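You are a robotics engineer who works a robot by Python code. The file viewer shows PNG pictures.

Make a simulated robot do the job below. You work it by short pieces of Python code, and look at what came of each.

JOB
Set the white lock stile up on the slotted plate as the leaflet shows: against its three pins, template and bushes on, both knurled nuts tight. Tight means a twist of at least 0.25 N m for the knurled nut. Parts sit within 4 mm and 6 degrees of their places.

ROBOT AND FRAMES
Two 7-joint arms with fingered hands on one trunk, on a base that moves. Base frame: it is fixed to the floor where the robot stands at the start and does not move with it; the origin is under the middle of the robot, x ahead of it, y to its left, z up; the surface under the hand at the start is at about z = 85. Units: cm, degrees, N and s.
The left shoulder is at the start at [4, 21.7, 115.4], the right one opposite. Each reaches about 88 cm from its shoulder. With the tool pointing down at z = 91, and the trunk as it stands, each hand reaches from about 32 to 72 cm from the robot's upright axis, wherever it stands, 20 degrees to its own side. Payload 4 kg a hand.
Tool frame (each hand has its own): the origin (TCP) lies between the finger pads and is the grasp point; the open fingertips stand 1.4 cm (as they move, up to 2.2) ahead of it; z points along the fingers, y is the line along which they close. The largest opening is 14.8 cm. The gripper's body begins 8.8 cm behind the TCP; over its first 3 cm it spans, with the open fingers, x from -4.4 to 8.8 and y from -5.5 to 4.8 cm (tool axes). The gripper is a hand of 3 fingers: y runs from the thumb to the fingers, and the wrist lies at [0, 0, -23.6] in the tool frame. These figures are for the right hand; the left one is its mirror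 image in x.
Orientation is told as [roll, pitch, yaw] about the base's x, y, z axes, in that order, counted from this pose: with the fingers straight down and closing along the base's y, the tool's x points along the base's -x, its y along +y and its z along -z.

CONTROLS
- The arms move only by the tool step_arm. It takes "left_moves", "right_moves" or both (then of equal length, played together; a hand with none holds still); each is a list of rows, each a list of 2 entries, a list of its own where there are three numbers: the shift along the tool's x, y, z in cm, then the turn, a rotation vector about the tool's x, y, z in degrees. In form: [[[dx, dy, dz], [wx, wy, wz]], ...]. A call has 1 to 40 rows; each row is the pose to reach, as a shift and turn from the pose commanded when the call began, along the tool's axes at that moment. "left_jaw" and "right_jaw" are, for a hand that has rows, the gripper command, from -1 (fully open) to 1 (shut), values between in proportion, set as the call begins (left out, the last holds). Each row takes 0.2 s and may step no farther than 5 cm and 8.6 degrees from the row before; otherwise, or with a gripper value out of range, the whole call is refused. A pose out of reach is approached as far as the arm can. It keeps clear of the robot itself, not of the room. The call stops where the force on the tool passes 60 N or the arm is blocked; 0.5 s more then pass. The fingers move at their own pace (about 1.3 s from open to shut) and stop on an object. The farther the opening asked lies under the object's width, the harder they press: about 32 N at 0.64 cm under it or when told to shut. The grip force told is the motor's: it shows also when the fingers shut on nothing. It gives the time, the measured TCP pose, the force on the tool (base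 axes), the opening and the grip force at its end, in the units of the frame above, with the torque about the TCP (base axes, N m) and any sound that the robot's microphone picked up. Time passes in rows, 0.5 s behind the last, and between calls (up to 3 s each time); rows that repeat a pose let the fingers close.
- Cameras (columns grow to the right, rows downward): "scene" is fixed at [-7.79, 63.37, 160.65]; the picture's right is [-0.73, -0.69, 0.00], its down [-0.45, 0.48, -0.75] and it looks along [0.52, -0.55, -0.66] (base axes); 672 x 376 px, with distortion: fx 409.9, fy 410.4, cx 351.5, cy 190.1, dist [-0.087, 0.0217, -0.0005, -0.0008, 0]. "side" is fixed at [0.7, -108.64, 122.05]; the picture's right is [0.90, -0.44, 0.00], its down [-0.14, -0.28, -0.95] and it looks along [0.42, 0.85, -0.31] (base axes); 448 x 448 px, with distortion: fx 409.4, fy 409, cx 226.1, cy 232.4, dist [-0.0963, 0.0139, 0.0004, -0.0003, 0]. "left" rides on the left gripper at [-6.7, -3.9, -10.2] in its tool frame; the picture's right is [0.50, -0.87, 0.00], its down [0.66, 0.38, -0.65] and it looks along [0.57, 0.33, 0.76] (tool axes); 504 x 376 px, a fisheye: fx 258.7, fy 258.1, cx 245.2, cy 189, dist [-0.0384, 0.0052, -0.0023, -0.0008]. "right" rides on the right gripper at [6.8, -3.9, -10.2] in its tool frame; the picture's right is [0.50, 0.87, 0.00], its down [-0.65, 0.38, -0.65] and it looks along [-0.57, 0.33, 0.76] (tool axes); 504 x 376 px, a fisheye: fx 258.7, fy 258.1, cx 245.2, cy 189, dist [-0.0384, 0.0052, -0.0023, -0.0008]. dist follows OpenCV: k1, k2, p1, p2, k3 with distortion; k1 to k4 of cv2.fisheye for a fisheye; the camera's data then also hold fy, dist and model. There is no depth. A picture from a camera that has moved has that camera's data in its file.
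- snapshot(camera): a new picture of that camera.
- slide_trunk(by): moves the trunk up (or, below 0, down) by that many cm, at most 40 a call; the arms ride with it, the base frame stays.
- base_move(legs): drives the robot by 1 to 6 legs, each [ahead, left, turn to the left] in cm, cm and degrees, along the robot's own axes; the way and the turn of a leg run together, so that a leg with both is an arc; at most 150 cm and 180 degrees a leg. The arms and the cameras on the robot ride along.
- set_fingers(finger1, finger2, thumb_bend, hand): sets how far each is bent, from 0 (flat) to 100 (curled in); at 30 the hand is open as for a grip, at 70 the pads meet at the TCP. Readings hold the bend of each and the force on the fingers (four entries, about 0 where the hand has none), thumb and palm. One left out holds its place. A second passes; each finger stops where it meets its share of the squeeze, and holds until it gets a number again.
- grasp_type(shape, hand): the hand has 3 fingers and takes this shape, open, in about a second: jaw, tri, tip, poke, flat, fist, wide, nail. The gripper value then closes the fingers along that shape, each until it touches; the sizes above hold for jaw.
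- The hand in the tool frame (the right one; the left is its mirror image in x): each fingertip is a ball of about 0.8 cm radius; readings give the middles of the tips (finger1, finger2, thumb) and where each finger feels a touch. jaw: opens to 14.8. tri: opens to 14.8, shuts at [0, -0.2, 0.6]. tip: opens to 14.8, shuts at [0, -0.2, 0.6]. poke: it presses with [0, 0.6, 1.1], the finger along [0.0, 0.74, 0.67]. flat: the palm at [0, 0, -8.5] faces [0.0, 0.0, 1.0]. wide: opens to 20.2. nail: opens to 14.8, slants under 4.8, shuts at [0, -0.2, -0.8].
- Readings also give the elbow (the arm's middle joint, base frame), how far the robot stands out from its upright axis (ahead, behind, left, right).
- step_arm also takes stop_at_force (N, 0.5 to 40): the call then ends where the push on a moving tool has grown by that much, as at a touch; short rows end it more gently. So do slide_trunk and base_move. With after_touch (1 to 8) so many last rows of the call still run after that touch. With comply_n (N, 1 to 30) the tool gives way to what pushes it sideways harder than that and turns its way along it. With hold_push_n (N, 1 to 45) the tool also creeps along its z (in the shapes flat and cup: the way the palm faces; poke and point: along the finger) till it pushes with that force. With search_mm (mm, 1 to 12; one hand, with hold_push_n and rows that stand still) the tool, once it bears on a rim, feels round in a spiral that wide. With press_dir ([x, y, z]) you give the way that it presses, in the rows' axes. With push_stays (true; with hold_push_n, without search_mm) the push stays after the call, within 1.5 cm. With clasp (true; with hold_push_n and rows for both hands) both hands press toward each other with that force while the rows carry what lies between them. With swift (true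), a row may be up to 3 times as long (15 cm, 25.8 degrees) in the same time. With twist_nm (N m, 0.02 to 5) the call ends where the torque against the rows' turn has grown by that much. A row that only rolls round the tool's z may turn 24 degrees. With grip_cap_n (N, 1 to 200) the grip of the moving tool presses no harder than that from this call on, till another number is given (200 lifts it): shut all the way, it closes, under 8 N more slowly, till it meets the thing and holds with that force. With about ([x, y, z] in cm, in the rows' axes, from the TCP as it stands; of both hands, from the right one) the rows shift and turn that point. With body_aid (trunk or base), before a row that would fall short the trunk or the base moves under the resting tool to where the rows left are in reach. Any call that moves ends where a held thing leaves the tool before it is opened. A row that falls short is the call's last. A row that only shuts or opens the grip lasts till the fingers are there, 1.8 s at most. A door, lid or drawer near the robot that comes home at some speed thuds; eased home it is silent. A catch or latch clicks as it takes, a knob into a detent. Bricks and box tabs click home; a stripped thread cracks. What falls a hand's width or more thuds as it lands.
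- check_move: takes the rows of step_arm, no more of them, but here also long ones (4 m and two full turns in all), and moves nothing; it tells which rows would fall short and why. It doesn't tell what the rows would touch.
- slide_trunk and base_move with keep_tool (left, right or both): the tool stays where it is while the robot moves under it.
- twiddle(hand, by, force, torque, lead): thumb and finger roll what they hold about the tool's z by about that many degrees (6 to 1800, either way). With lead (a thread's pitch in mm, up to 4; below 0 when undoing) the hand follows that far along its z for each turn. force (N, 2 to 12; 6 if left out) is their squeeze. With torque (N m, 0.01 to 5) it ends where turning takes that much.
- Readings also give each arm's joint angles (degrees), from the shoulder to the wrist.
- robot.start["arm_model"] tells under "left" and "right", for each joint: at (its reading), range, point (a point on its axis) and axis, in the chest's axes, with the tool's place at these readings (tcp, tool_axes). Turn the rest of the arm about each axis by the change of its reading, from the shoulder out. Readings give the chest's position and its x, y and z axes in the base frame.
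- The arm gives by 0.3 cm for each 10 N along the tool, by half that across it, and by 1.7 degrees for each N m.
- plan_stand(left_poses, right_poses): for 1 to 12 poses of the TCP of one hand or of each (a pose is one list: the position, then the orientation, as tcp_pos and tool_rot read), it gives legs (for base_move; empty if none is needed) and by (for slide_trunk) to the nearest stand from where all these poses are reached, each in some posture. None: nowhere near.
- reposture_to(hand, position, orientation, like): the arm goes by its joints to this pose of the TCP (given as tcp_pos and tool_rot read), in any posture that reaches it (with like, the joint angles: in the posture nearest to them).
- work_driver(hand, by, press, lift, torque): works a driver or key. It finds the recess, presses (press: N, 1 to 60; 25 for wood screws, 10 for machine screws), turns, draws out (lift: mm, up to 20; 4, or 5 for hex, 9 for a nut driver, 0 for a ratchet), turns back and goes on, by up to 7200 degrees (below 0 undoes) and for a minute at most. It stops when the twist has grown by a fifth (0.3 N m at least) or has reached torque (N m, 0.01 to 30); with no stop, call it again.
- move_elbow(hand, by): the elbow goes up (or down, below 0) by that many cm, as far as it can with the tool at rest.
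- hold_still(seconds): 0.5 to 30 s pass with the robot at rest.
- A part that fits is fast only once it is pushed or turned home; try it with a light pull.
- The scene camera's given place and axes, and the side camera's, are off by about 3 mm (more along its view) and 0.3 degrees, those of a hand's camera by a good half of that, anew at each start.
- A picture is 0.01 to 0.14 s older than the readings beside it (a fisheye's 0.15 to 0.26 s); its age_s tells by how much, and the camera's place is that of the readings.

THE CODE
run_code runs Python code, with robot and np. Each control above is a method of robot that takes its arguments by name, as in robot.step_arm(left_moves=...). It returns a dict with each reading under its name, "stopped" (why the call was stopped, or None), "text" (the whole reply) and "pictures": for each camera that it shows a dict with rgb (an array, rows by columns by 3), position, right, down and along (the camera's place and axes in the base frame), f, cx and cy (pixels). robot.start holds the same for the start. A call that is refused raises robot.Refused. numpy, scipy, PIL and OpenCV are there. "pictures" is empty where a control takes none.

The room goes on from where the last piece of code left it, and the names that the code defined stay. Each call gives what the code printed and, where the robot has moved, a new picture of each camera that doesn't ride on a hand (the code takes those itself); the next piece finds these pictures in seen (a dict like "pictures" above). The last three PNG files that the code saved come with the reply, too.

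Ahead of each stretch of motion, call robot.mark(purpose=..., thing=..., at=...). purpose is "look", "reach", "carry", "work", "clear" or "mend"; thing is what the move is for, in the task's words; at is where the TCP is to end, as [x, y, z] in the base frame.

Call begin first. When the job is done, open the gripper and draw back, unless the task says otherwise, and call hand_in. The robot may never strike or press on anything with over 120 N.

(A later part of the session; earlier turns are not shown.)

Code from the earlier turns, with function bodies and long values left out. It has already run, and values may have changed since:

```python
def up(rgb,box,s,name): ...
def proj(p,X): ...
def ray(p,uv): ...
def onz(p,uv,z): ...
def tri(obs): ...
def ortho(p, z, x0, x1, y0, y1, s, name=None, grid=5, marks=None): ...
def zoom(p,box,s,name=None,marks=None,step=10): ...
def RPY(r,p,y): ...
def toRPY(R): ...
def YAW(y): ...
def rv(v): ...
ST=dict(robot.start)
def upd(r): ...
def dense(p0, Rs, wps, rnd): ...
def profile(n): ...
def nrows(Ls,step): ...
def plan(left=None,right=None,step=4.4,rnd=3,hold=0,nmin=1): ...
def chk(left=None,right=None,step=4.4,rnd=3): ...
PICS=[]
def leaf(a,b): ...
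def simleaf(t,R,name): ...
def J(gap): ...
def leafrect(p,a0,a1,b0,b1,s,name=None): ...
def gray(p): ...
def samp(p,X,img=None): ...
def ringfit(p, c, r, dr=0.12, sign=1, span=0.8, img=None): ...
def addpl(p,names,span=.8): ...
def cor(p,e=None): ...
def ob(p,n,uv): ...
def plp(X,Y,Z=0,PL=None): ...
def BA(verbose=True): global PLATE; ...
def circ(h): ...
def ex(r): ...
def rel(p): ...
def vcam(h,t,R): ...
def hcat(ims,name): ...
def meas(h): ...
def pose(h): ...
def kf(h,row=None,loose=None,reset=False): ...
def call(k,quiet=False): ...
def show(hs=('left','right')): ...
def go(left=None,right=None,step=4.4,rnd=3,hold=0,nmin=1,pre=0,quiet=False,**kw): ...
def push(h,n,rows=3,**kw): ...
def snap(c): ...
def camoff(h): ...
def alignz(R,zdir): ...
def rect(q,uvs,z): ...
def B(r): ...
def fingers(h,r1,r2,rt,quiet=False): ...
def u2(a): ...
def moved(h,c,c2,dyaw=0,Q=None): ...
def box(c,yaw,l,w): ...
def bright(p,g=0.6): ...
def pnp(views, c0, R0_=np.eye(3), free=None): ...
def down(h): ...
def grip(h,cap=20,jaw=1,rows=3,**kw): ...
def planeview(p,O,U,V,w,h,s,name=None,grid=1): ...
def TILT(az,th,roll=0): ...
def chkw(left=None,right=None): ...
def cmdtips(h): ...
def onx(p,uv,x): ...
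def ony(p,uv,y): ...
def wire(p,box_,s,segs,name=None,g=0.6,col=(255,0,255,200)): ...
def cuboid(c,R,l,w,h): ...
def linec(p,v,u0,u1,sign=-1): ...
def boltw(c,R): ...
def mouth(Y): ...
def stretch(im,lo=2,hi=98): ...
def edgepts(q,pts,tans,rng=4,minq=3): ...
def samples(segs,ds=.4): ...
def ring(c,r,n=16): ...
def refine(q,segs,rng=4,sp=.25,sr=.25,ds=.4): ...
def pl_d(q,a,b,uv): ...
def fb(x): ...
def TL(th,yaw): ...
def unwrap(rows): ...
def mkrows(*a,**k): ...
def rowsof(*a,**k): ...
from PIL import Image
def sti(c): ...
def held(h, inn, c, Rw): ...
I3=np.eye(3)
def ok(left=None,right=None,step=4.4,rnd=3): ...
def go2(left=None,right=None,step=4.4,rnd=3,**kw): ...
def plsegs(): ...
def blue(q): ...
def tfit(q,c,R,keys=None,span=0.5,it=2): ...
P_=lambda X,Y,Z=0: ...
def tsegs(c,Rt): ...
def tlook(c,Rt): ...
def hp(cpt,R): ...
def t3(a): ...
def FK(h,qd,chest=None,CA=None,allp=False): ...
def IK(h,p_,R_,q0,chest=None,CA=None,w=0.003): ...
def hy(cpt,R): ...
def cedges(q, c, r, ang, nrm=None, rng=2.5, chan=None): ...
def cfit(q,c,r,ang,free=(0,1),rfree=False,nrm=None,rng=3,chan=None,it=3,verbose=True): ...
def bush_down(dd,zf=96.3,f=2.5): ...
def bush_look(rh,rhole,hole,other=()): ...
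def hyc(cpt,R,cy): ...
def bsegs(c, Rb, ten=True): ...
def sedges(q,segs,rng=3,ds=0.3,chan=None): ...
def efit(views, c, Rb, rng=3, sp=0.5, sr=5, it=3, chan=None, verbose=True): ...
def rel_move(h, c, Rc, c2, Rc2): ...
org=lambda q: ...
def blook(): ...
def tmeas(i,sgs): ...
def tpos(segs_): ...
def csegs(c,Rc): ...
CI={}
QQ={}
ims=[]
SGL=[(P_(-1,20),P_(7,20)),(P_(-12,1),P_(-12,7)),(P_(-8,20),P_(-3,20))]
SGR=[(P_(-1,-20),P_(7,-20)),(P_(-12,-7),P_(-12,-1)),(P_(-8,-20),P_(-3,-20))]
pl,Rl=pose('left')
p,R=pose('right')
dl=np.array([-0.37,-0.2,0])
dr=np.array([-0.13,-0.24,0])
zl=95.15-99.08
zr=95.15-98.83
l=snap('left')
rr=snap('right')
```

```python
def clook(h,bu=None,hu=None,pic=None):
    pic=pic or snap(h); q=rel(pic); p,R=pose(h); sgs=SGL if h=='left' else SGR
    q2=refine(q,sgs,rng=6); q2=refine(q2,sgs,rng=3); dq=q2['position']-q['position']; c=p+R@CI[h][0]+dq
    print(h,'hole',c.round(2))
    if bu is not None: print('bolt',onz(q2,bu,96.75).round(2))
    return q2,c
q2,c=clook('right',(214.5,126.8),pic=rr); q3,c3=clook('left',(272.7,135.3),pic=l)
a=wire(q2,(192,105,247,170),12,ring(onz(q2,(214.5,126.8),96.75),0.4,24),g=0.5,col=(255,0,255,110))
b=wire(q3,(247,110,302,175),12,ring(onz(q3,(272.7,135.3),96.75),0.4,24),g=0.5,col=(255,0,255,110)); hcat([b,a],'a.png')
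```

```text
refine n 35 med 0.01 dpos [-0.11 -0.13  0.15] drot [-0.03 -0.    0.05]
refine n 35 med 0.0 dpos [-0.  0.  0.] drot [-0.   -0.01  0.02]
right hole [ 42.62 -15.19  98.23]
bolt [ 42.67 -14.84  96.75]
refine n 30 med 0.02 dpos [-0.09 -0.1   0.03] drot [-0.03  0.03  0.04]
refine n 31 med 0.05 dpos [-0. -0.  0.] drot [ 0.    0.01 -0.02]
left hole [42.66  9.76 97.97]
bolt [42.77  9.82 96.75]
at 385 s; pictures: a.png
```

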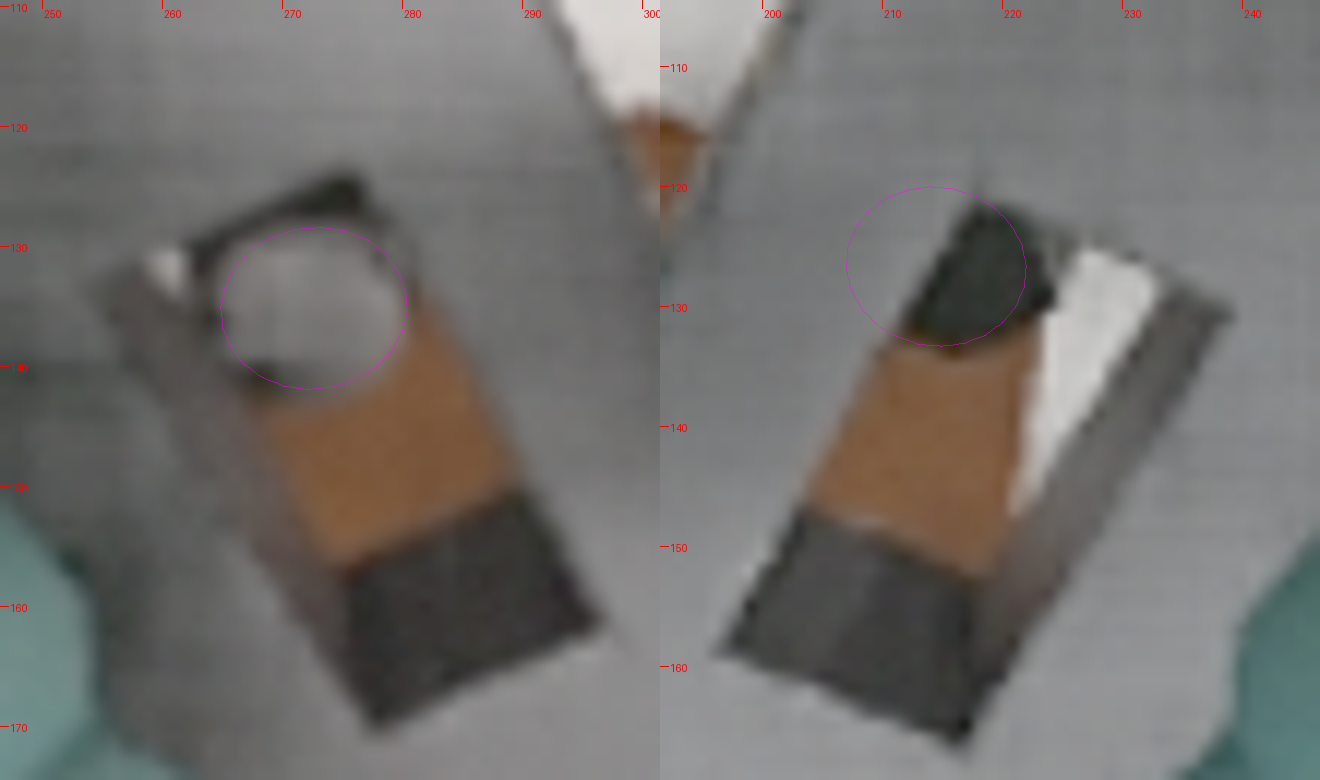

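```python
pl,Rl=pose('left'); p,R=pose('right')
r=go(left=[(pl+[0.02,0.05,-0.5],Rl),(pl+[0.06,0.18,-1.1],Rl)],right=[(p+[0.05,0.12,0.15],R),(p+[0.1,0.24,0.1],R),(p+[0.1,0.24,-0.9],R)],step=0.15,rnd=0.04,stop_at_force=4.5)
q2,c=clook('right'); q3,c3=clook('left')
a=wire(q2,(192,105,247,170),12,[],g=0.5); b=wire(q3,(247,110,302,175),12,[],g=0.5); hcat([b,a],'a.png')
```

```text
STOPPED stopped in row 7 (right hand): the force on the tool changed by as much as was asked; the commanded pose now l
   left_touch [None, None, [0.0, -3.3, 0.56]]
   right_touch [None, None, [0.01, -3.42, 0.56]]
left est [42.21 11.82 97.72] [ 0.2 -0.2  0.5] pos [42.15, 11.7, 97.7] F [0.0, -0.8, -3.2] T [0.03, 0.03, -0.02] gap 2.94 grip 22.0
   tips [[-0.5, 0.24, 0.59], [0.56, 0.2, 0.6], [0.07, -3.71, 0.45]] ff [0.0, 0.0, 0.0, 0.0, 19.2, 0.1] q [114.0, 19.9, -106.6, 73.9, -101.1, 107.7, -73.5] elb [21.39, 31.52, 121.19]
right est [ 42.11 -16.99  98.43] [ -0.5   0.  180. ] pos [42.22, -16.99, 98.44] F [-1.4, -0.3, 0.3] T [-0.02, 0.02, -0.01] gap 2.92 grip 22.3
   tips [[0.41, 0.06, 0.6], [-0.57, 0.1, 0.63], [0.02, -3.88, 0.59]] ff [0.1, 0.0, 0.1, 0.0, 18.9, 0.0] q [116.9, 25.5, -111.0, 75.2, -98.1, 106.3, -79.0] elb [19.79, -35.01, 121.57]
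refine n 36 med 0.01 dpos [-0.04  0.13 -0.03] drot [-0.02 -0.   -0.11]
refine n 36 med 0.02 dpos [ 0.01  0.   -0.01] drot [-0.02  0.03 -0.04]
right hole [ 42.76 -14.97  98.21]
refine n 30 med 0.06 dpos [-0.08 -0.07  0.04] drot [-0.01  0.04  0.03]
refine n 30 med 0.01 dpos [-0.  0.  0.] drot [-0.01 -0.01  0.01]
left hole [42.66  9.79 97.6 ]
at 387 s; pictures: scene, side, a.png
```

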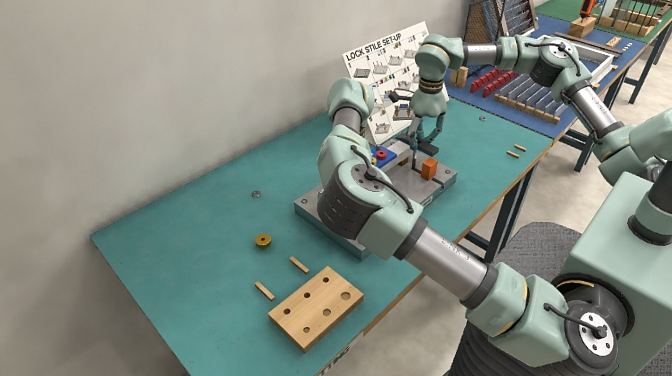

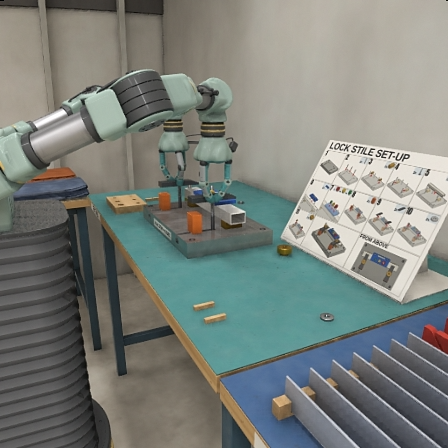

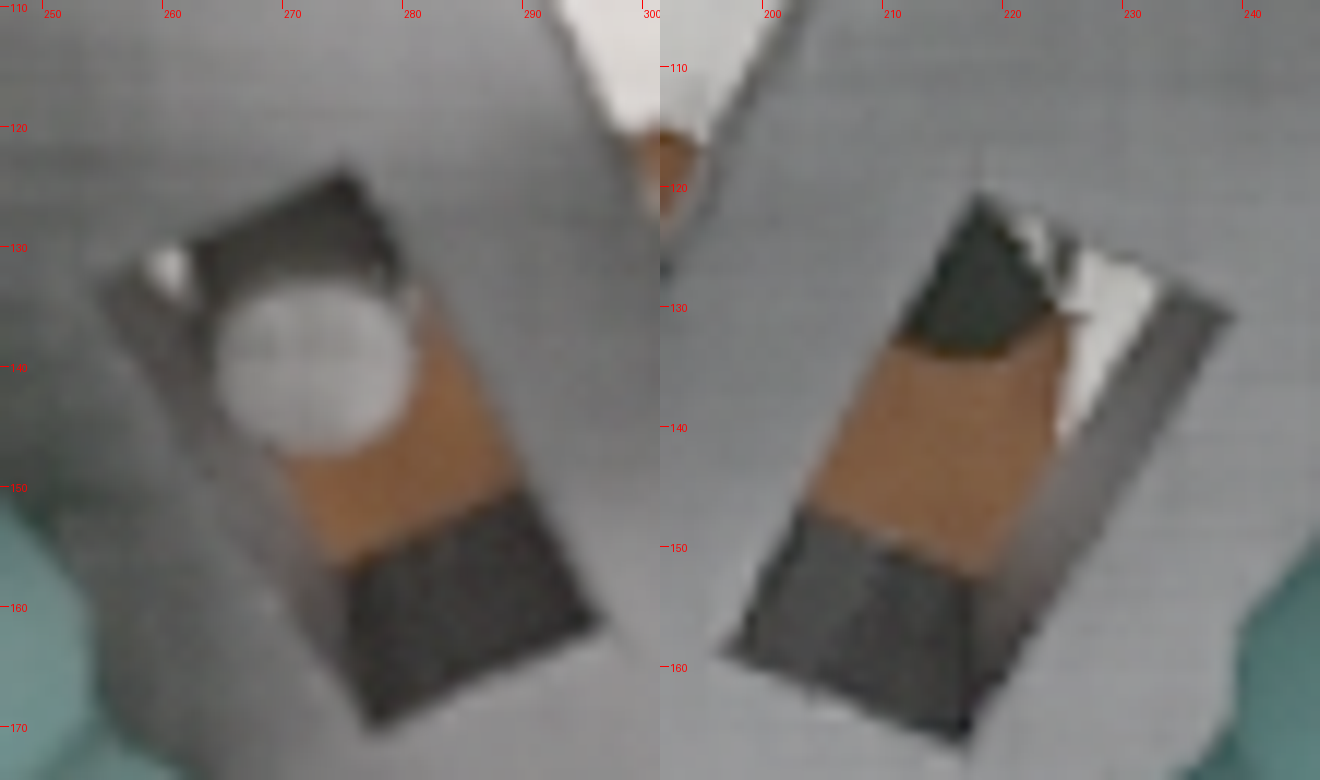

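```python
pl,Rl=pose('left'); p,R=pose('right')
r=go(left=[(pl+[0.06,0.22,-1.3],Rl)],right=[(p+[0,0,0.45],R)],step=0.3,hold=1,stop_at_force=6)
q2,c=clook('right'); q3,c3=clook('left')
a=wire(q2,(192,105,247,170),12,ring(np.array([c[0],c[1],96.8]),0.42,24),g=0.5,col=(255,0,255,110)); b=wire(q3,(247,110,302,175),12,[],g=0.5); hcat([b,a],'a.png')
```

```text
left_touch [None, None, [-0.06, -3.4, 0.53]]
   right_touch [None, None, [0.03, -3.42, 0.52]]
left est [42.19 11.98 96.42] [ 0.2 -0.2  0.5] pos [42.02, 11.87, 96.41] F [0.0, -0.6, -3.3] T [0.08, 0.03, -0.01] gap 2.94 grip 21.7
   tips [[-0.5, 0.24, 0.59], [0.56, 0.2, 0.6], [0.07, -3.71, 0.45]] ff [0.0, 0.0, 0.0, 0.1, 19.2, 0.0] q [112.7, 20.6, -106.5, 75.1, -101.6, 106.2, -72.2] elb [21.65, 31.82, 120.32]
right est [ 42.13 -16.99  98.91] [  -0.5    0.  -180. ] pos [42.17, -16.99, 98.95] F [-0.3, -0.2, -3.5] T [-0.03, 0.0, 0.0] gap 2.91 grip 21.6
   tips [[0.41, 0.06, 0.6], [-0.57, 0.1, 0.63], [0.02, -3.88, 0.59]] ff [0.1, 0.0, 0.0, 0.1, 18.6, 0.0] q [117.4, 25.3, -111.2, 74.8, -98.0, 106.9, -79.6] elb [19.66, -34.86, 122.19]
refine n 36 med 0.04 dpos [ 0.    0.06 -0.03] drot [ 0.02 -0.02  0.  ]
refine n 36 med 0.04 dpos [-0.  0.  0.] drot [ 0.   -0.01  0.01]
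right hole [ 42.8  -15.04  98.7 ]
refine n 30 med 0.19 dpos [-0.01 -0.05 -0.01] drot [-0.    0.01  0.  ]
refine n 30 med 0.18 dpos [-0. -0. -0.] drot [-0.01 -0.   -0.01]
left hole [42.72  9.98 96.25]
at 389 s; pictures: scene, side, a.png
```

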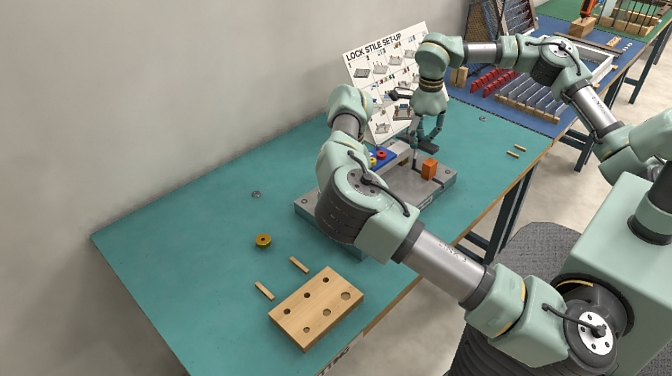

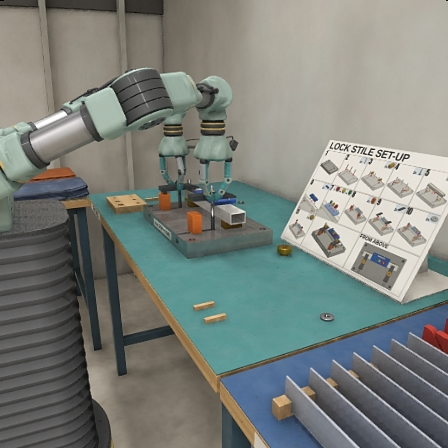

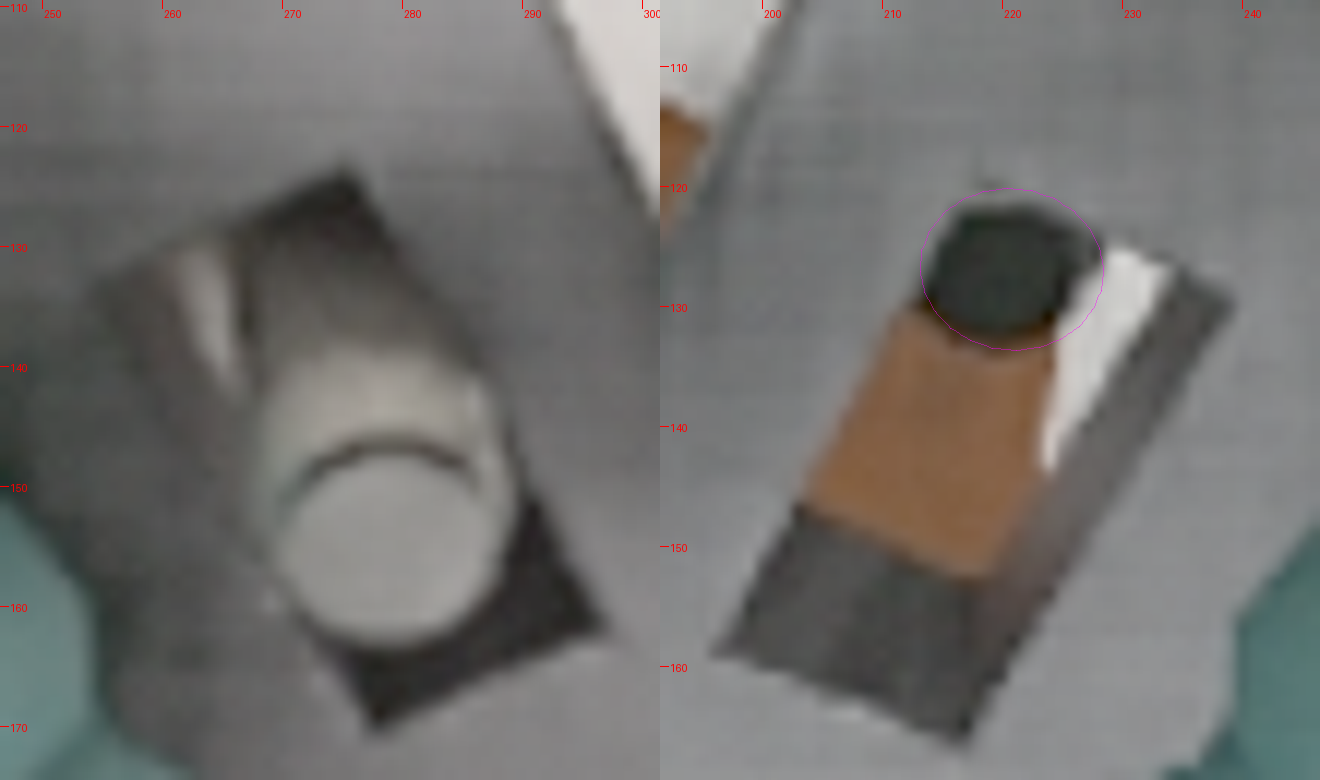

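```python
pl,Rl=pose('left'); p,R=pose('right')
r=go(left=[(pl+[0.02,0.05,-0.8],Rl)],right=[(p+[-0.05,0.07,-0.2],R),(p+[-0.05,0.07,-3.2],R)],step=0.26,rnd=0.04,stop_at_force=4.5)
q2,c=clook('right'); q3,c3=clook('left')
if not r['stopped']:
    pl,Rl=pose('left'); p,R=pose('right')
    r=go(left=[(pl+[42.73-c3[0],10.04-c3[1],94.95-c3[2]],Rl)],right=[(p+[42.73-c[0],-14.96-c[1],94.95-c[2]],R)],step=0.15,stop_at_force=4.5)
    q2,c=clook('right'); q3,c3=clook('left')
hcat([zoom(q3,(160,10,360,250),3.5),zoom(q2,(135,10,335,250),3.5)],'b.png')
```

```text
left_touch [None, None, [-0.03, -3.44, 0.45]]
   right_touch [None, None, [0.01, -3.42, 0.47]]
left est [42.17 12.03 95.65] [ 0.1 -0.2  0.5] pos [42.04, 12.03, 95.7] F [-1.0, -0.6, -3.8] T [0.03, -0.01, -0.02] gap 2.94 grip 21.8
   tips [[-0.5, 0.24, 0.59], [0.56, 0.2, 0.6], [0.07, -3.71, 0.45]] ff [0.0, 0.0, 0.0, 0.0, 19.3, 0.0] q [112.0, 21.0, -106.5, 75.9, -101.9, 105.4, -71.4] elb [21.66, 32.45, 120.0]
right est [ 42.1  -16.94  95.65] [  -0.5    0.  -179.9] pos [42.17, -17.02, 95.54] F [0.7, 0.0, -3.4] T [-0.04, -0.01, 0.0] gap 2.91 grip 22.1
   tips [[0.41, 0.06, 0.6], [-0.57, 0.1, 0.63], [0.02, -3.88, 0.59]] ff [0.0, 0.0, 0.1, 0.1, 18.6, 0.0] q [114.2, 26.4, -110.7, 77.6, -99.1, 103.1, -75.8] elb [20.19, -35.41, 120.52]
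refine n 26 med 0.01 dpos [-0.01  0.06 -0.03] drot [-0.03  0.02 -0.11]
refine n 26 med 0.01 dpos [ 0.01 -0.   -0.01] drot [-0.02  0.02 -0.04]
right hole [ 42.78 -14.99  95.43]
refine n 22 med 0.02 dpos [-0.04  0.04  0.06] drot [-0.02 -0.01  0.04]
refine n 23 med 0.02 dpos [-0.  0.  0.] drot [0.01 0.   0.02]
left hole [42.66 10.12 95.56]
STOPPED stopped in row 5 (left hand): the force on the tool changed by as much as was asked; the commanded pose now li
   left_touch [None, None, [-0.04, -3.37, 0.52]]
   right_touch [None, None, [-0.05, -3.44, 0.48]]
left est [42.18 11.99 95.51] [ 0.1 -0.2  0.5] pos [42.15, 11.91, 95.52] F [-1.2, 2.4, -0.6] T [0.03, 0.01, -0.03] gap 2.94 grip 22.3
   tips [[-0.5, 0.24, 0.59], [0.56, 0.2, 0.6], [0.07, -3.71, 0.45]] ff [0.0, 0.0, 0.0, 0.0, 19.4, 0.0] q [111.7, 20.7, -106.5, 75.5, -101.8, 105.2, -71.5] elb [21.76, 32.08, 119.29]
right est [ 42.1  -16.93  95.61] [-4.000e-01  1.000e-01 -1.799e+02] pos [42.1, -16.91, 95.61] F [-0.7, 0.5, -2.0] T [-0.05, -0.03, 0.01] gap 2.92 grip 22.0
   tips [[0.41, 0.06, 0.6], [-0.57, 0.1, 0.63], [0.02, -3.88, 0.59]] ff [0.0, 0.0, 0.0, 0.0, 18.9, 0.0] q [114.1, 26.4, -110.7, 77.6, -99.1, 103.0, -75.8] elb [20.22, -35.69, 120.19]
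refine n 27 med 0.01 dpos [ 0.01  0.07 -0.05] drot [-0.02  0.02 -0.09]
refine n 27 med 0.01 dpos [ 0.01 -0.   -0.01] drot [-0.02  0.02 -0.04]
right hole [ 42.8  -14.98  95.36]
refine n 27 med 0.35 dpos [-0.04 -0.05  0.01] drot [ 0.03  0.06 -0.05]
refine n 27 med 0.39 dpos [-0.02 -0.    0.02] drot [ 0.04  0.04 -0.06]
left hole [42.66  9.98 95.39]
at 393 s; pictures: scene, side, b.png
```

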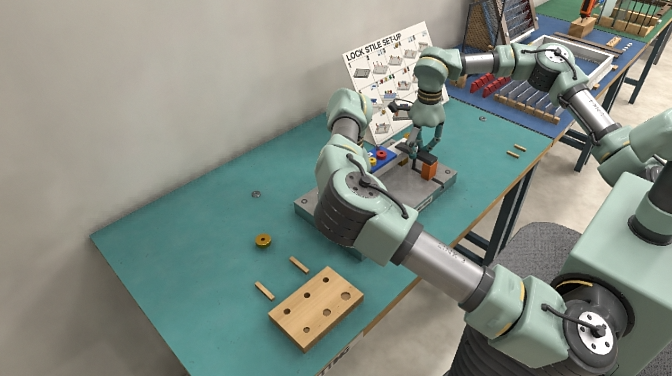

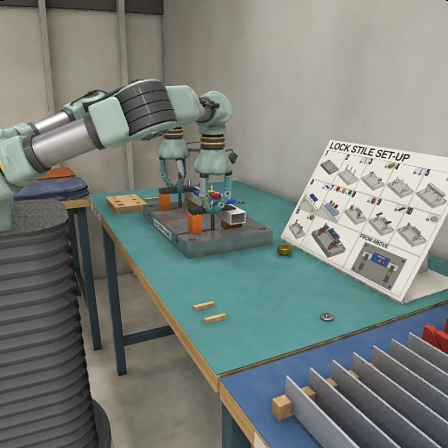

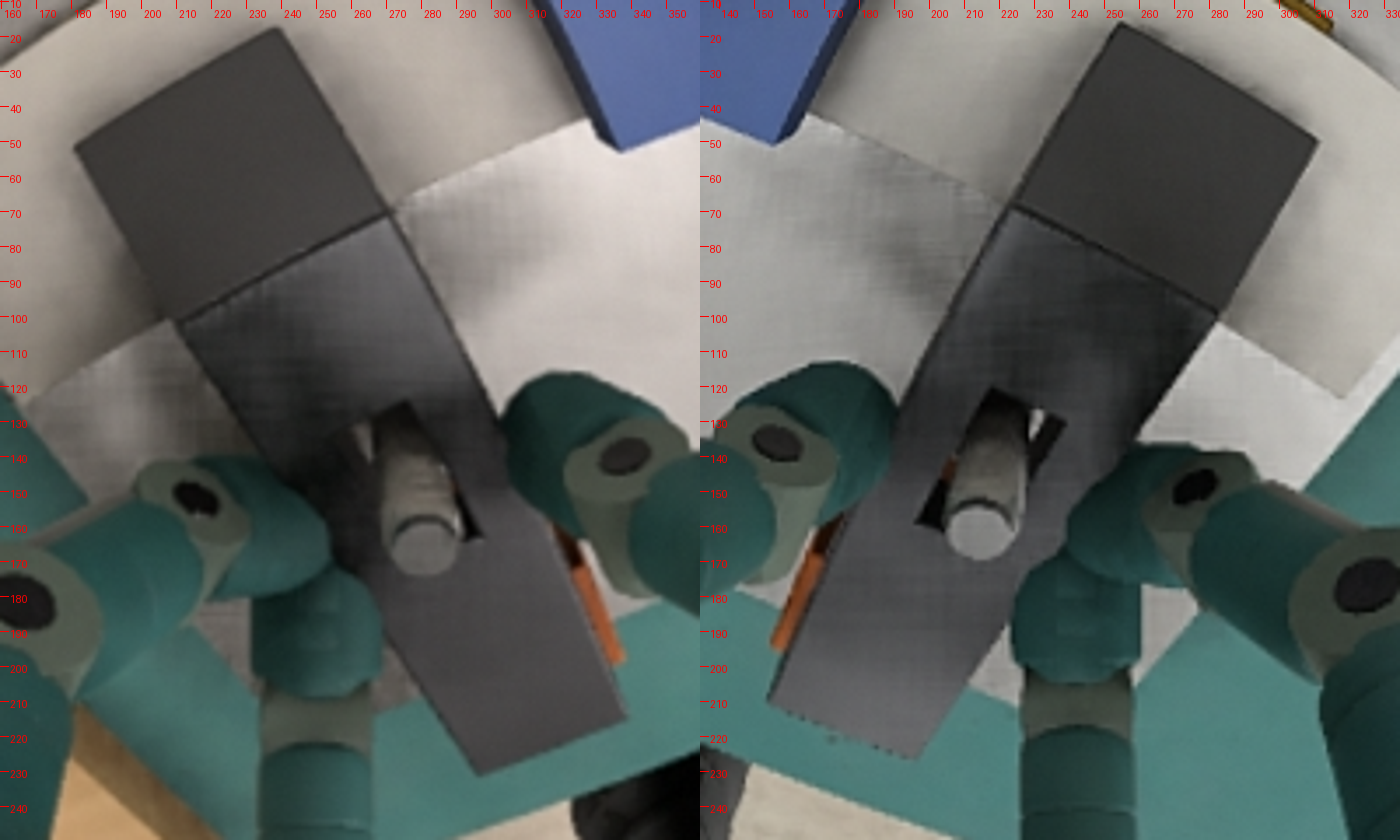

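```python
for bx in (0.45,1.2):
  for zs in (107,111,115):
    for th in (0,2,4,6):
        q1,e=IK('left',np.array([70.2,20.15,85.6]),TL(th,90),[90,5,-90,20,-90,90,0],[bx,0,zs]); print(bx,zs,th,q1.round(0),round(e,2))
for th in (0,3):
    r_=robot.plan_stand(left_poses=[[70.2,20.15,85.6]+[float(x) for x in toRPY(TL(th,90))]]); print(th,{k:v for k,v in r_.items() if k in('legs','by','text')})
print(ST['stands out'],ST['robot x, y, heading'])
d=snap('side'); zoom(cor(d),(315,308,340,326),36,'a.png')
```

```text
0.45 107 0 [  93.    3. -108.   11. -106.  106.  -26.] 1.09
0.45 107 2 [  93.    3. -108.   11. -105.  105.  -26.] 0.56
0.45 107 4 [  93.    4. -108.   13. -104.  103.  -24.] 0.03
0.45 107 6 [  95.   10. -108.   29. -104.   97.  -12.] 0.0
0.45 111 0 [  89.    3. -107.   11. -105.  101.  -24.] 1.09
0.45 111 2 [  89.    3. -107.   11. -105.  100.  -23.] 0.56
0.45 111 4 [  90.    4. -107.   13. -104.   99.  -22.] 0.03
0.45 111 6 [  92.   10. -107.   29. -104.   93.  -10.] 0.0
0.45 115 0 [  86.    3. -105.   11. -105.   97.  -22.] 1.24
0.45 115 2 [  86.    3. -106.   11. -104.   95.  -21.] 0.71
0.45 115 4 [  86.    3. -106.   11. -104.   94.  -20.] 0.18
0.45 115 6 [  87.    9. -106.   26. -104.   89.  -10.] 0.0
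1.2 107 0 [  93.    3. -109.   11. -106.  107.  -27.] 0.6
1.2 107 2 [  93.    3. -109.   12. -105.  106.  -26.] 0.08
1.2 107 4 [  95.   10. -109.   28. -104.  100.  -14.] 0.0
1.2 107 6 [  96.   13. -108.   36. -104.   96.   -8.] 0.0
1.2 111 0 [  90.    3. -107.   11. -105.  103.  -25.] 0.6
1.2 111 2 [  90.    3. -108.   12. -104.  101.  -23.] 0.07
1.2 111 4 [  92.   10. -108.   28. -104.   96.  -12.] 0.0
1.2 111 6 [  93.   13. -107.   36. -104.   92.   -6.] 0.0
1.2 115 0 [  86.    3. -107.   11. -104.   98.  -22.] 0.76
1.2 115 2 [  86.    3. -107.   11. -104.   97.  -22.] 0.23
1.2 115 4 [  88.    9. -107.   25. -104.   92.  -12.] 0.0
1.2 115 6 [  88.   13. -107.   34. -105.   88.   -5.] 0.0
0 {'text': 'legs: [[15.0, 0.0, 0.0], [0.0, 0.0, -60.0]]\nby: 0.0', 'legs': [[15.0, 0.0, 0.0], [0.0, 0.0, -60.0]], 'by': 0.0}
3 {'text': 'legs: [[15.0, 0.0, 0.0], [0.0, 0.0, -60.0]]\nby: 0.0', 'legs': [[15.0, 0.0, 0.0], [0.0, 0.0, -60.0]], 'by': 0.0}
[66.7, 27.6, 39.5, 43.2] [-15.24, 0.08, 0.0]
at 393 s; pictures: scene, side, a.png
```

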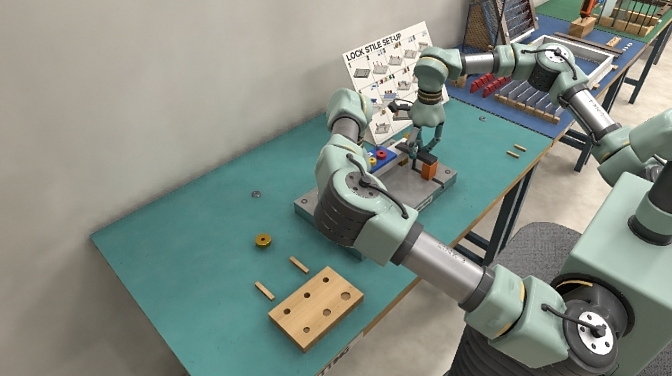

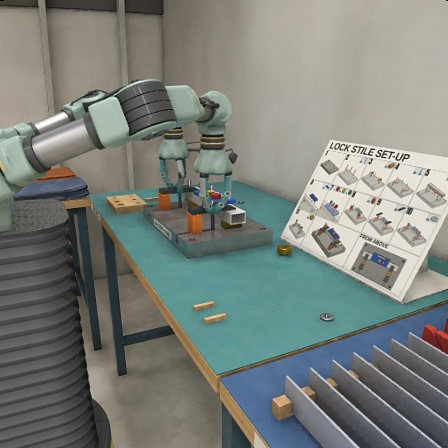

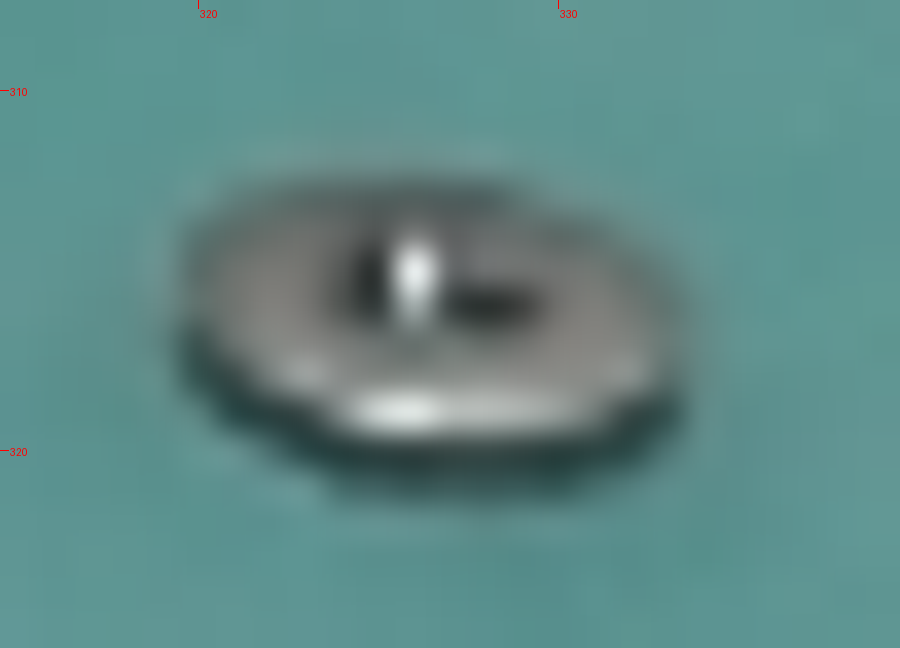

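```python
s=snap('scene')
print(ST['chest position'])
# the column's top plate, seen at three trunk heights
i121=[i for i,x in enumerate(PICS) if x['cam']=='scene'][-8:]
print(i121)
o1=ortho(cor(s),96.5,-40,25,-35,35,12,None,grid=5)
o2=ortho(cor(PICS[163-1]),110.8,-25,40,-35,35,12,None,grid=5)
hcat([o1,o2],'a.png')
Image.fromarray(s['rgb']).resize((1344,752),Image.LANCZOS).save('s.png')
```

```text
[-14.41, 0.05, 107.4]
[173, 177, 181, 183, 188, 201, 208, 255]
at 393 s; pictures: a.png, s.png
```

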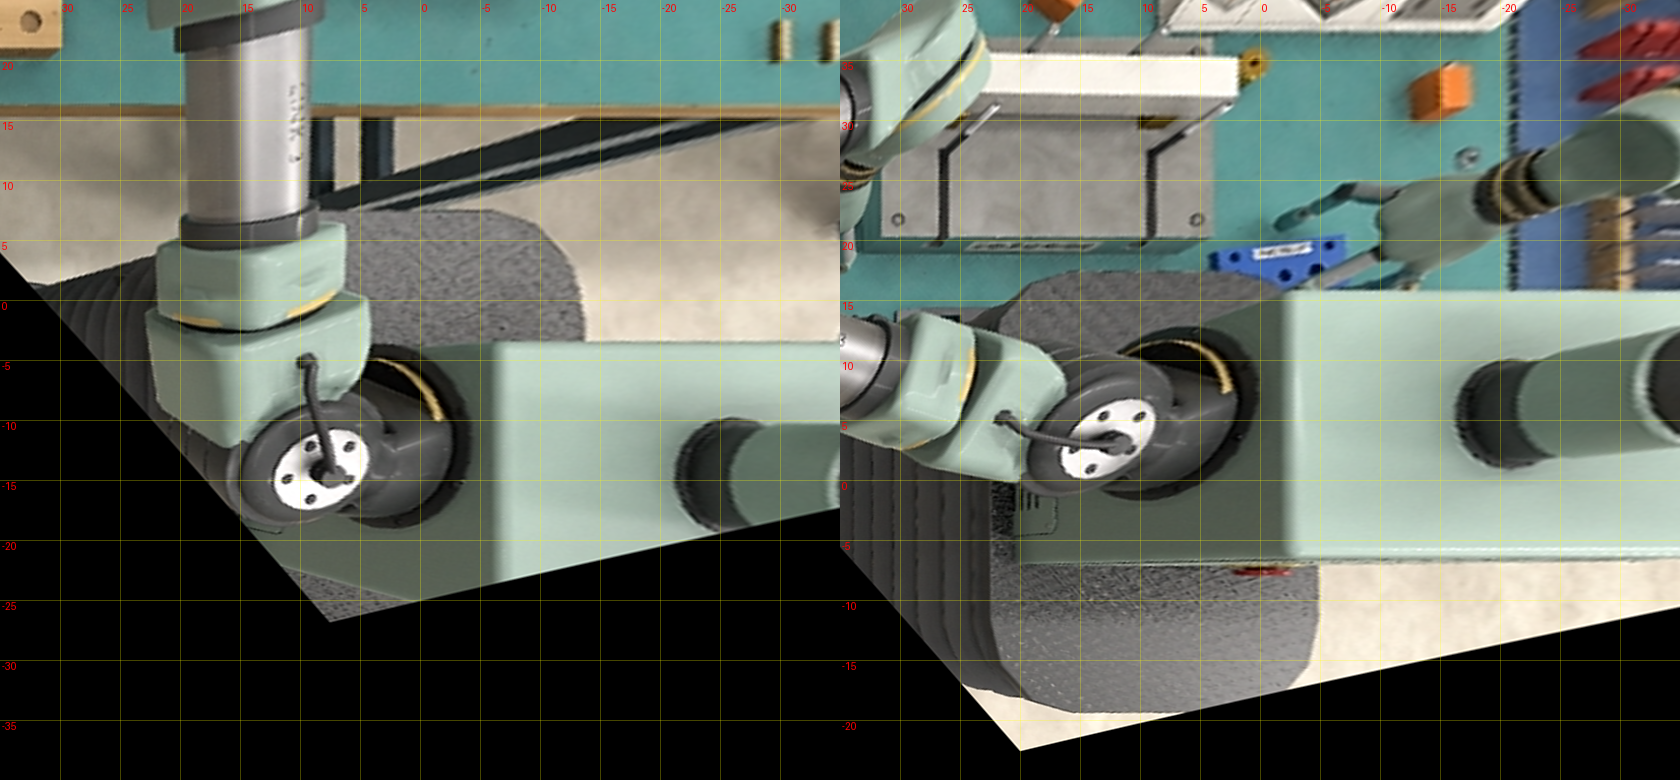

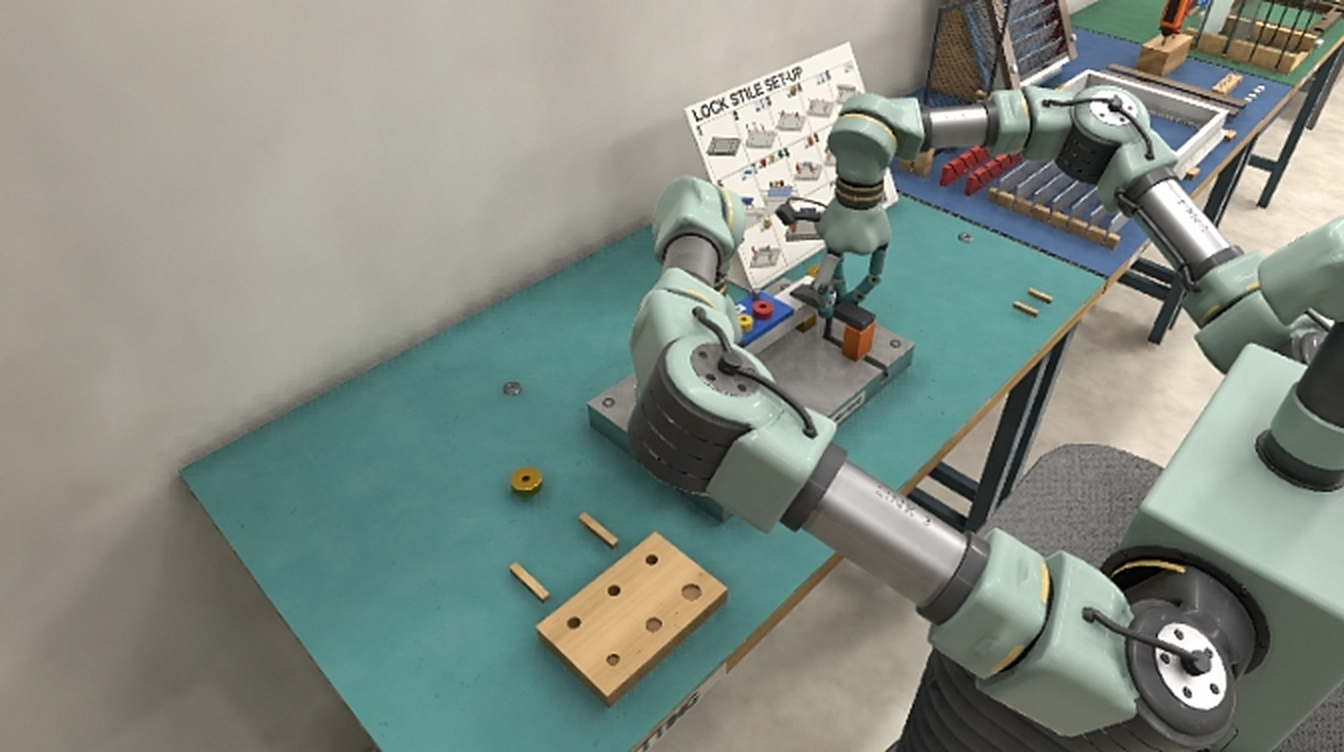

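```python
robot.mark(purpose='clear',thing='strap clamps',at=[43,14,102])
fingers('left',1.5,1.5,4.9,quiet=True); fingers('right',1.5,1.5,4.9,quiet=True)
pl,Rl=pose('left'); p,R=pose('right')
Lp=[(pl+[0,0,4.5],Rl),([45,17,102.5],YAW(12))]; Rp=[(p+[0,0,4.5],R),([42.5,-22,102.5],YAW(168))]
r=go2(left=Lp,right=Rp,step=2.6,rnd=1.5)
l=snap('left'); rr=snap('right'); s=snap('scene'); d=snap('side')
ims=[]
for h,pic,y,sgs in (('left',l,10.04,SGL),('right',rr,-14.96,SGR)):
    q=rel(pic); sg=ring(np.array([42.73,y,96.8]),0.45)+cuboid(np.array([42.73,y,93.85]),I3,12.3,2.9,1.45)+plsegs()
    ims.append(wire(q,(0,0,504,376),1.7,sg))
hcat(ims,'a.png')
zoom(cor(d),(150,170,255,240),10,'b.png')
```

```text
left est [ 45.08  16.98 102.64] [-0.2  0.  11.8] pos [45.19, 16.94, 102.74] F [0.6, -1.0, -1.0] T [0.02, 0.0, -0.02] gap 4.52 grip 0.1
   tips [[-1.33, 0.8, 0.65], [1.23, 0.75, 0.65], [-0.06, -5.05, 0.59]] ff [0.0, 0.0, 0.0, 0.0, 0.0, 0.1] q [118.1, 19.6, -111.1, 59.7, -100.2, 115.2, -80.2] elb [20.49, 31.31, 123.03]
right est [ 42.53 -21.96 102.49] [ 2.00e-01 -1.00e-01  1.68e+02] pos [42.56, -21.9, 102.49] F [-0.2, 0.0, -0.5] T [0.01, -0.02, 0.0] gap 4.54 grip 0.1
   tips [[1.33, 0.74, 0.62], [-1.33, 0.65, 0.62], [-0.01, -5.04, 0.56]] ff [0.1, 0.1, 0.1, 0.0, 0.1, 0.0] q [121.6, 27.6, -114.5, 69.9, -98.5, 112.7, -78.1] elb [18.17, -36.22, 123.74]
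at 397 s; pictures: scene, side, a.png, b.png
```

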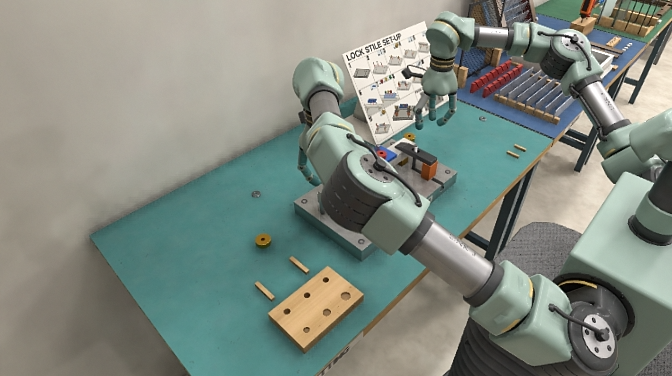

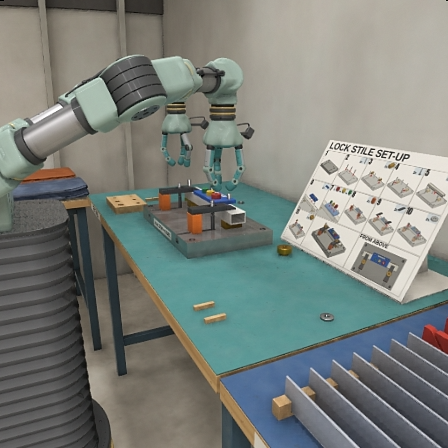

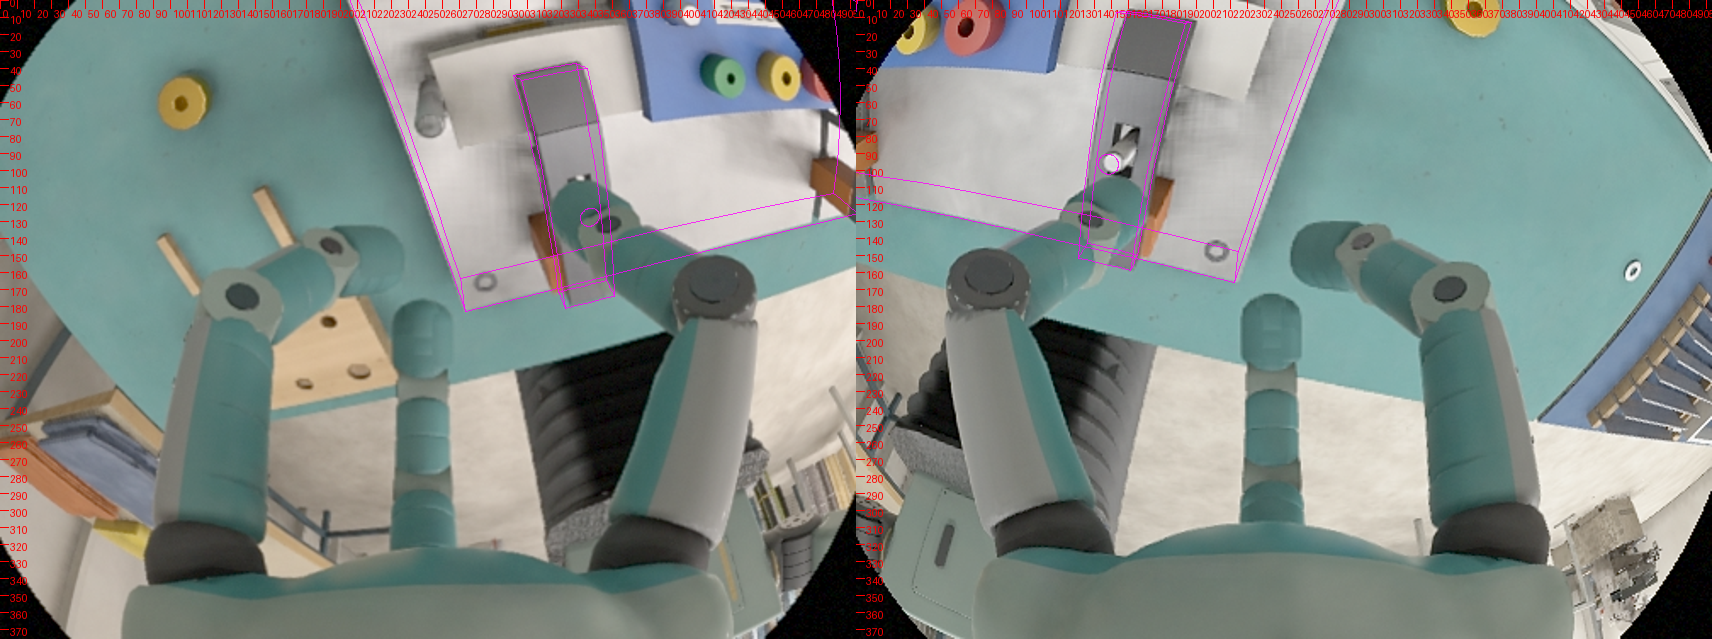

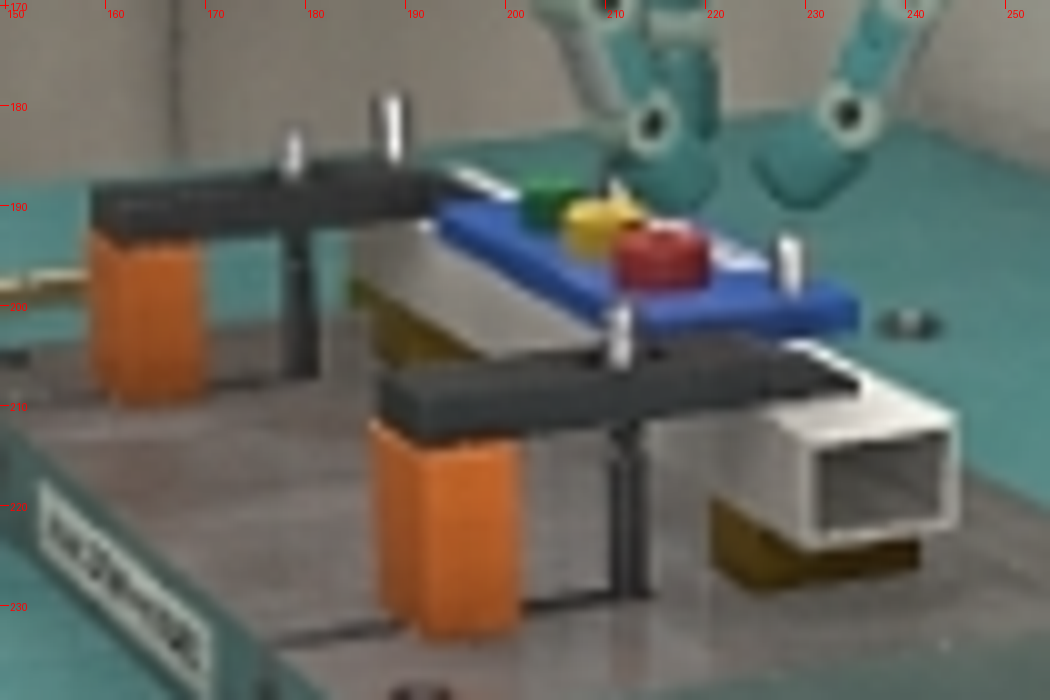

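```python
for ah,tn in ((13.0,-15),(12.5,-17)):
    a=np.radians(tn); ch=np.array([-14.5+ah*np.sin(a)/a,ah*(1-np.cos(a))/a,107.2]); CA=rv([0,0,tn]); print(ch.round(1))
    for h,P,y in (('left',(70.2,20.15,85.3),45),('left',(70.2,20.15,92),45),('left',(42.7,10,97),45),('left',(54,30,87),45),('right',(45,-59,85.3),150),('right',(42.7,-15,97),150),('right',(55.5,-30,87),150)):
        q1,e=IK(h,np.array(P,float),YAW(y),ST[h+'_joint angles'],ch,CA); print(h,P,q1.round(0),round(e,2))
```

```text
[ -1.6  -1.7 107.2]
left (70.2, 20.15, 85.3) [  98.   32. -113.   38. -103.  102.  -58.] 0.0
left (70.2, 20.15, 92) [ 104.   30. -116.   33. -104.  110.  -64.] 0.0
left (42.7, 10, 97) [ 116.   49.  -99.  119. -106.  113.    2.] 0.01
left (54, 30, 87) [ 112.   67. -114.   95. -114.  103.  -36.] 0.0
right (45, -59, 85.3) [ 103.   42. -118.   53. -100.   97.  -97.] 0.0
right (42.7, -15, 97) [ 114.   14. -100.   93.  -99.  103.  -31.] 0.0
right (55.5, -30, 87) [ 101.   14. -111.   56. -100.   98.  -66.] 0.0
[ -2.2  -1.8 107.2]
left (70.2, 20.15, 85.3) [  98.   35. -113.   39. -103.  101.  -57.] 0.0
left (70.2, 20.15, 92) [ 105.   32. -116.   35. -104.  110.  -64.] 0.0
left (42.7, 10, 97) [ 117.   52.  -99.  119. -107.  113.    1.] 0.01
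left (54, 30, 87) [ 113.   70. -115.   96. -116.  104.  -37.] 0.0
right (45, -59, 85.3) [ 101.   37. -117.   47.  -99.   98. -100.] 0.0
right (42.7, -15, 97) [ 114.   11. -100.   89.  -98.  103.  -34.] 0.0
right (55.5, -30, 87) [ 101.    9. -111.   49.  -99.   99.  -70.] 0.0
at 397 s; pictures: none, as the robot has not moved
```

```python
robot.mark(purpose='reach',thing='washers',at=[70.2,20.15,86.0])
r=robot.base_move(legs=[[12.3,0,-15]],keep_tool='both'); upd(r); print(r['stopped'],ST['robot x, y, heading'],ST['chest position'],[k for k in r if k not in ST or 'sound' in k])
kf('left',reset=True); kf('right',reset=True); show()
print(r['text'][-400:])
```

```text
None [-2.83, -1.19, -14.4] [-2.47, -1.51, 107.41] []
left est [ 44.95  17.51 102.75] [-0.2 -0.2 12.1] pos [44.95, 17.51, 102.75] F [0.5, -0.1, -0.1] T [-0.03, -0.02, 0.03] gap 4.52 grip 0.0
   tips [[-1.33, 0.8, 0.65], [1.23, 0.75, 0.65], [-0.06, -5.05, 0.59]] ff [0.0, 0.0, 0.1, 0.0, 0.0, 0.0] q [132.1, 55.6, -110.3, 109.9, -104.0, 118.7, -52.0] elb [30.55, 41.72, 121.68]
right est [ 42.78 -21.34 102.44] [  0.3   0.2 168.6] pos [42.78, -21.34, 102.44] F [0.6, -0.6, 0.5] T [0.01, -0.01, 0.0] gap 4.54 grip 0.0
   tips [[1.33, 0.74, 0.62], [-1.33, 0.65, 0.62], [-0.01, -5.04, 0.56]] ff [0.0, 0.1, 0.0, 0.0, 0.0, 0.1] q [122.0, 20.5, -104.1, 89.2, -95.1, 108.0, -62.9] elb [22.53, -40.86, 125.52]
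 [-1.33, 0.65, 0.62], [-0.01, -5.04, 0.56]]
right_joint angles: [122.0, 20.5, -104.1, 89.2, -95.1, 108.0, -62.9]
right_elbow: [22.53, -40.86, 125.52]
trunk travel left (down, up): [-24.4, 26.2]
robot x, y, heading: [-2.83, -1.19, -14.4]
stands out: [58.3, 27.6, 57.8, 38.7]
chest position: [-2.47, -1.51, 107.41]
chest axes: [[0.968, -0.2508, -0.0039], [0.2508, 0.968, -0.0011], [0.004, 0.0001, 1.0]]
at 401 s; pictures: scene, side
```

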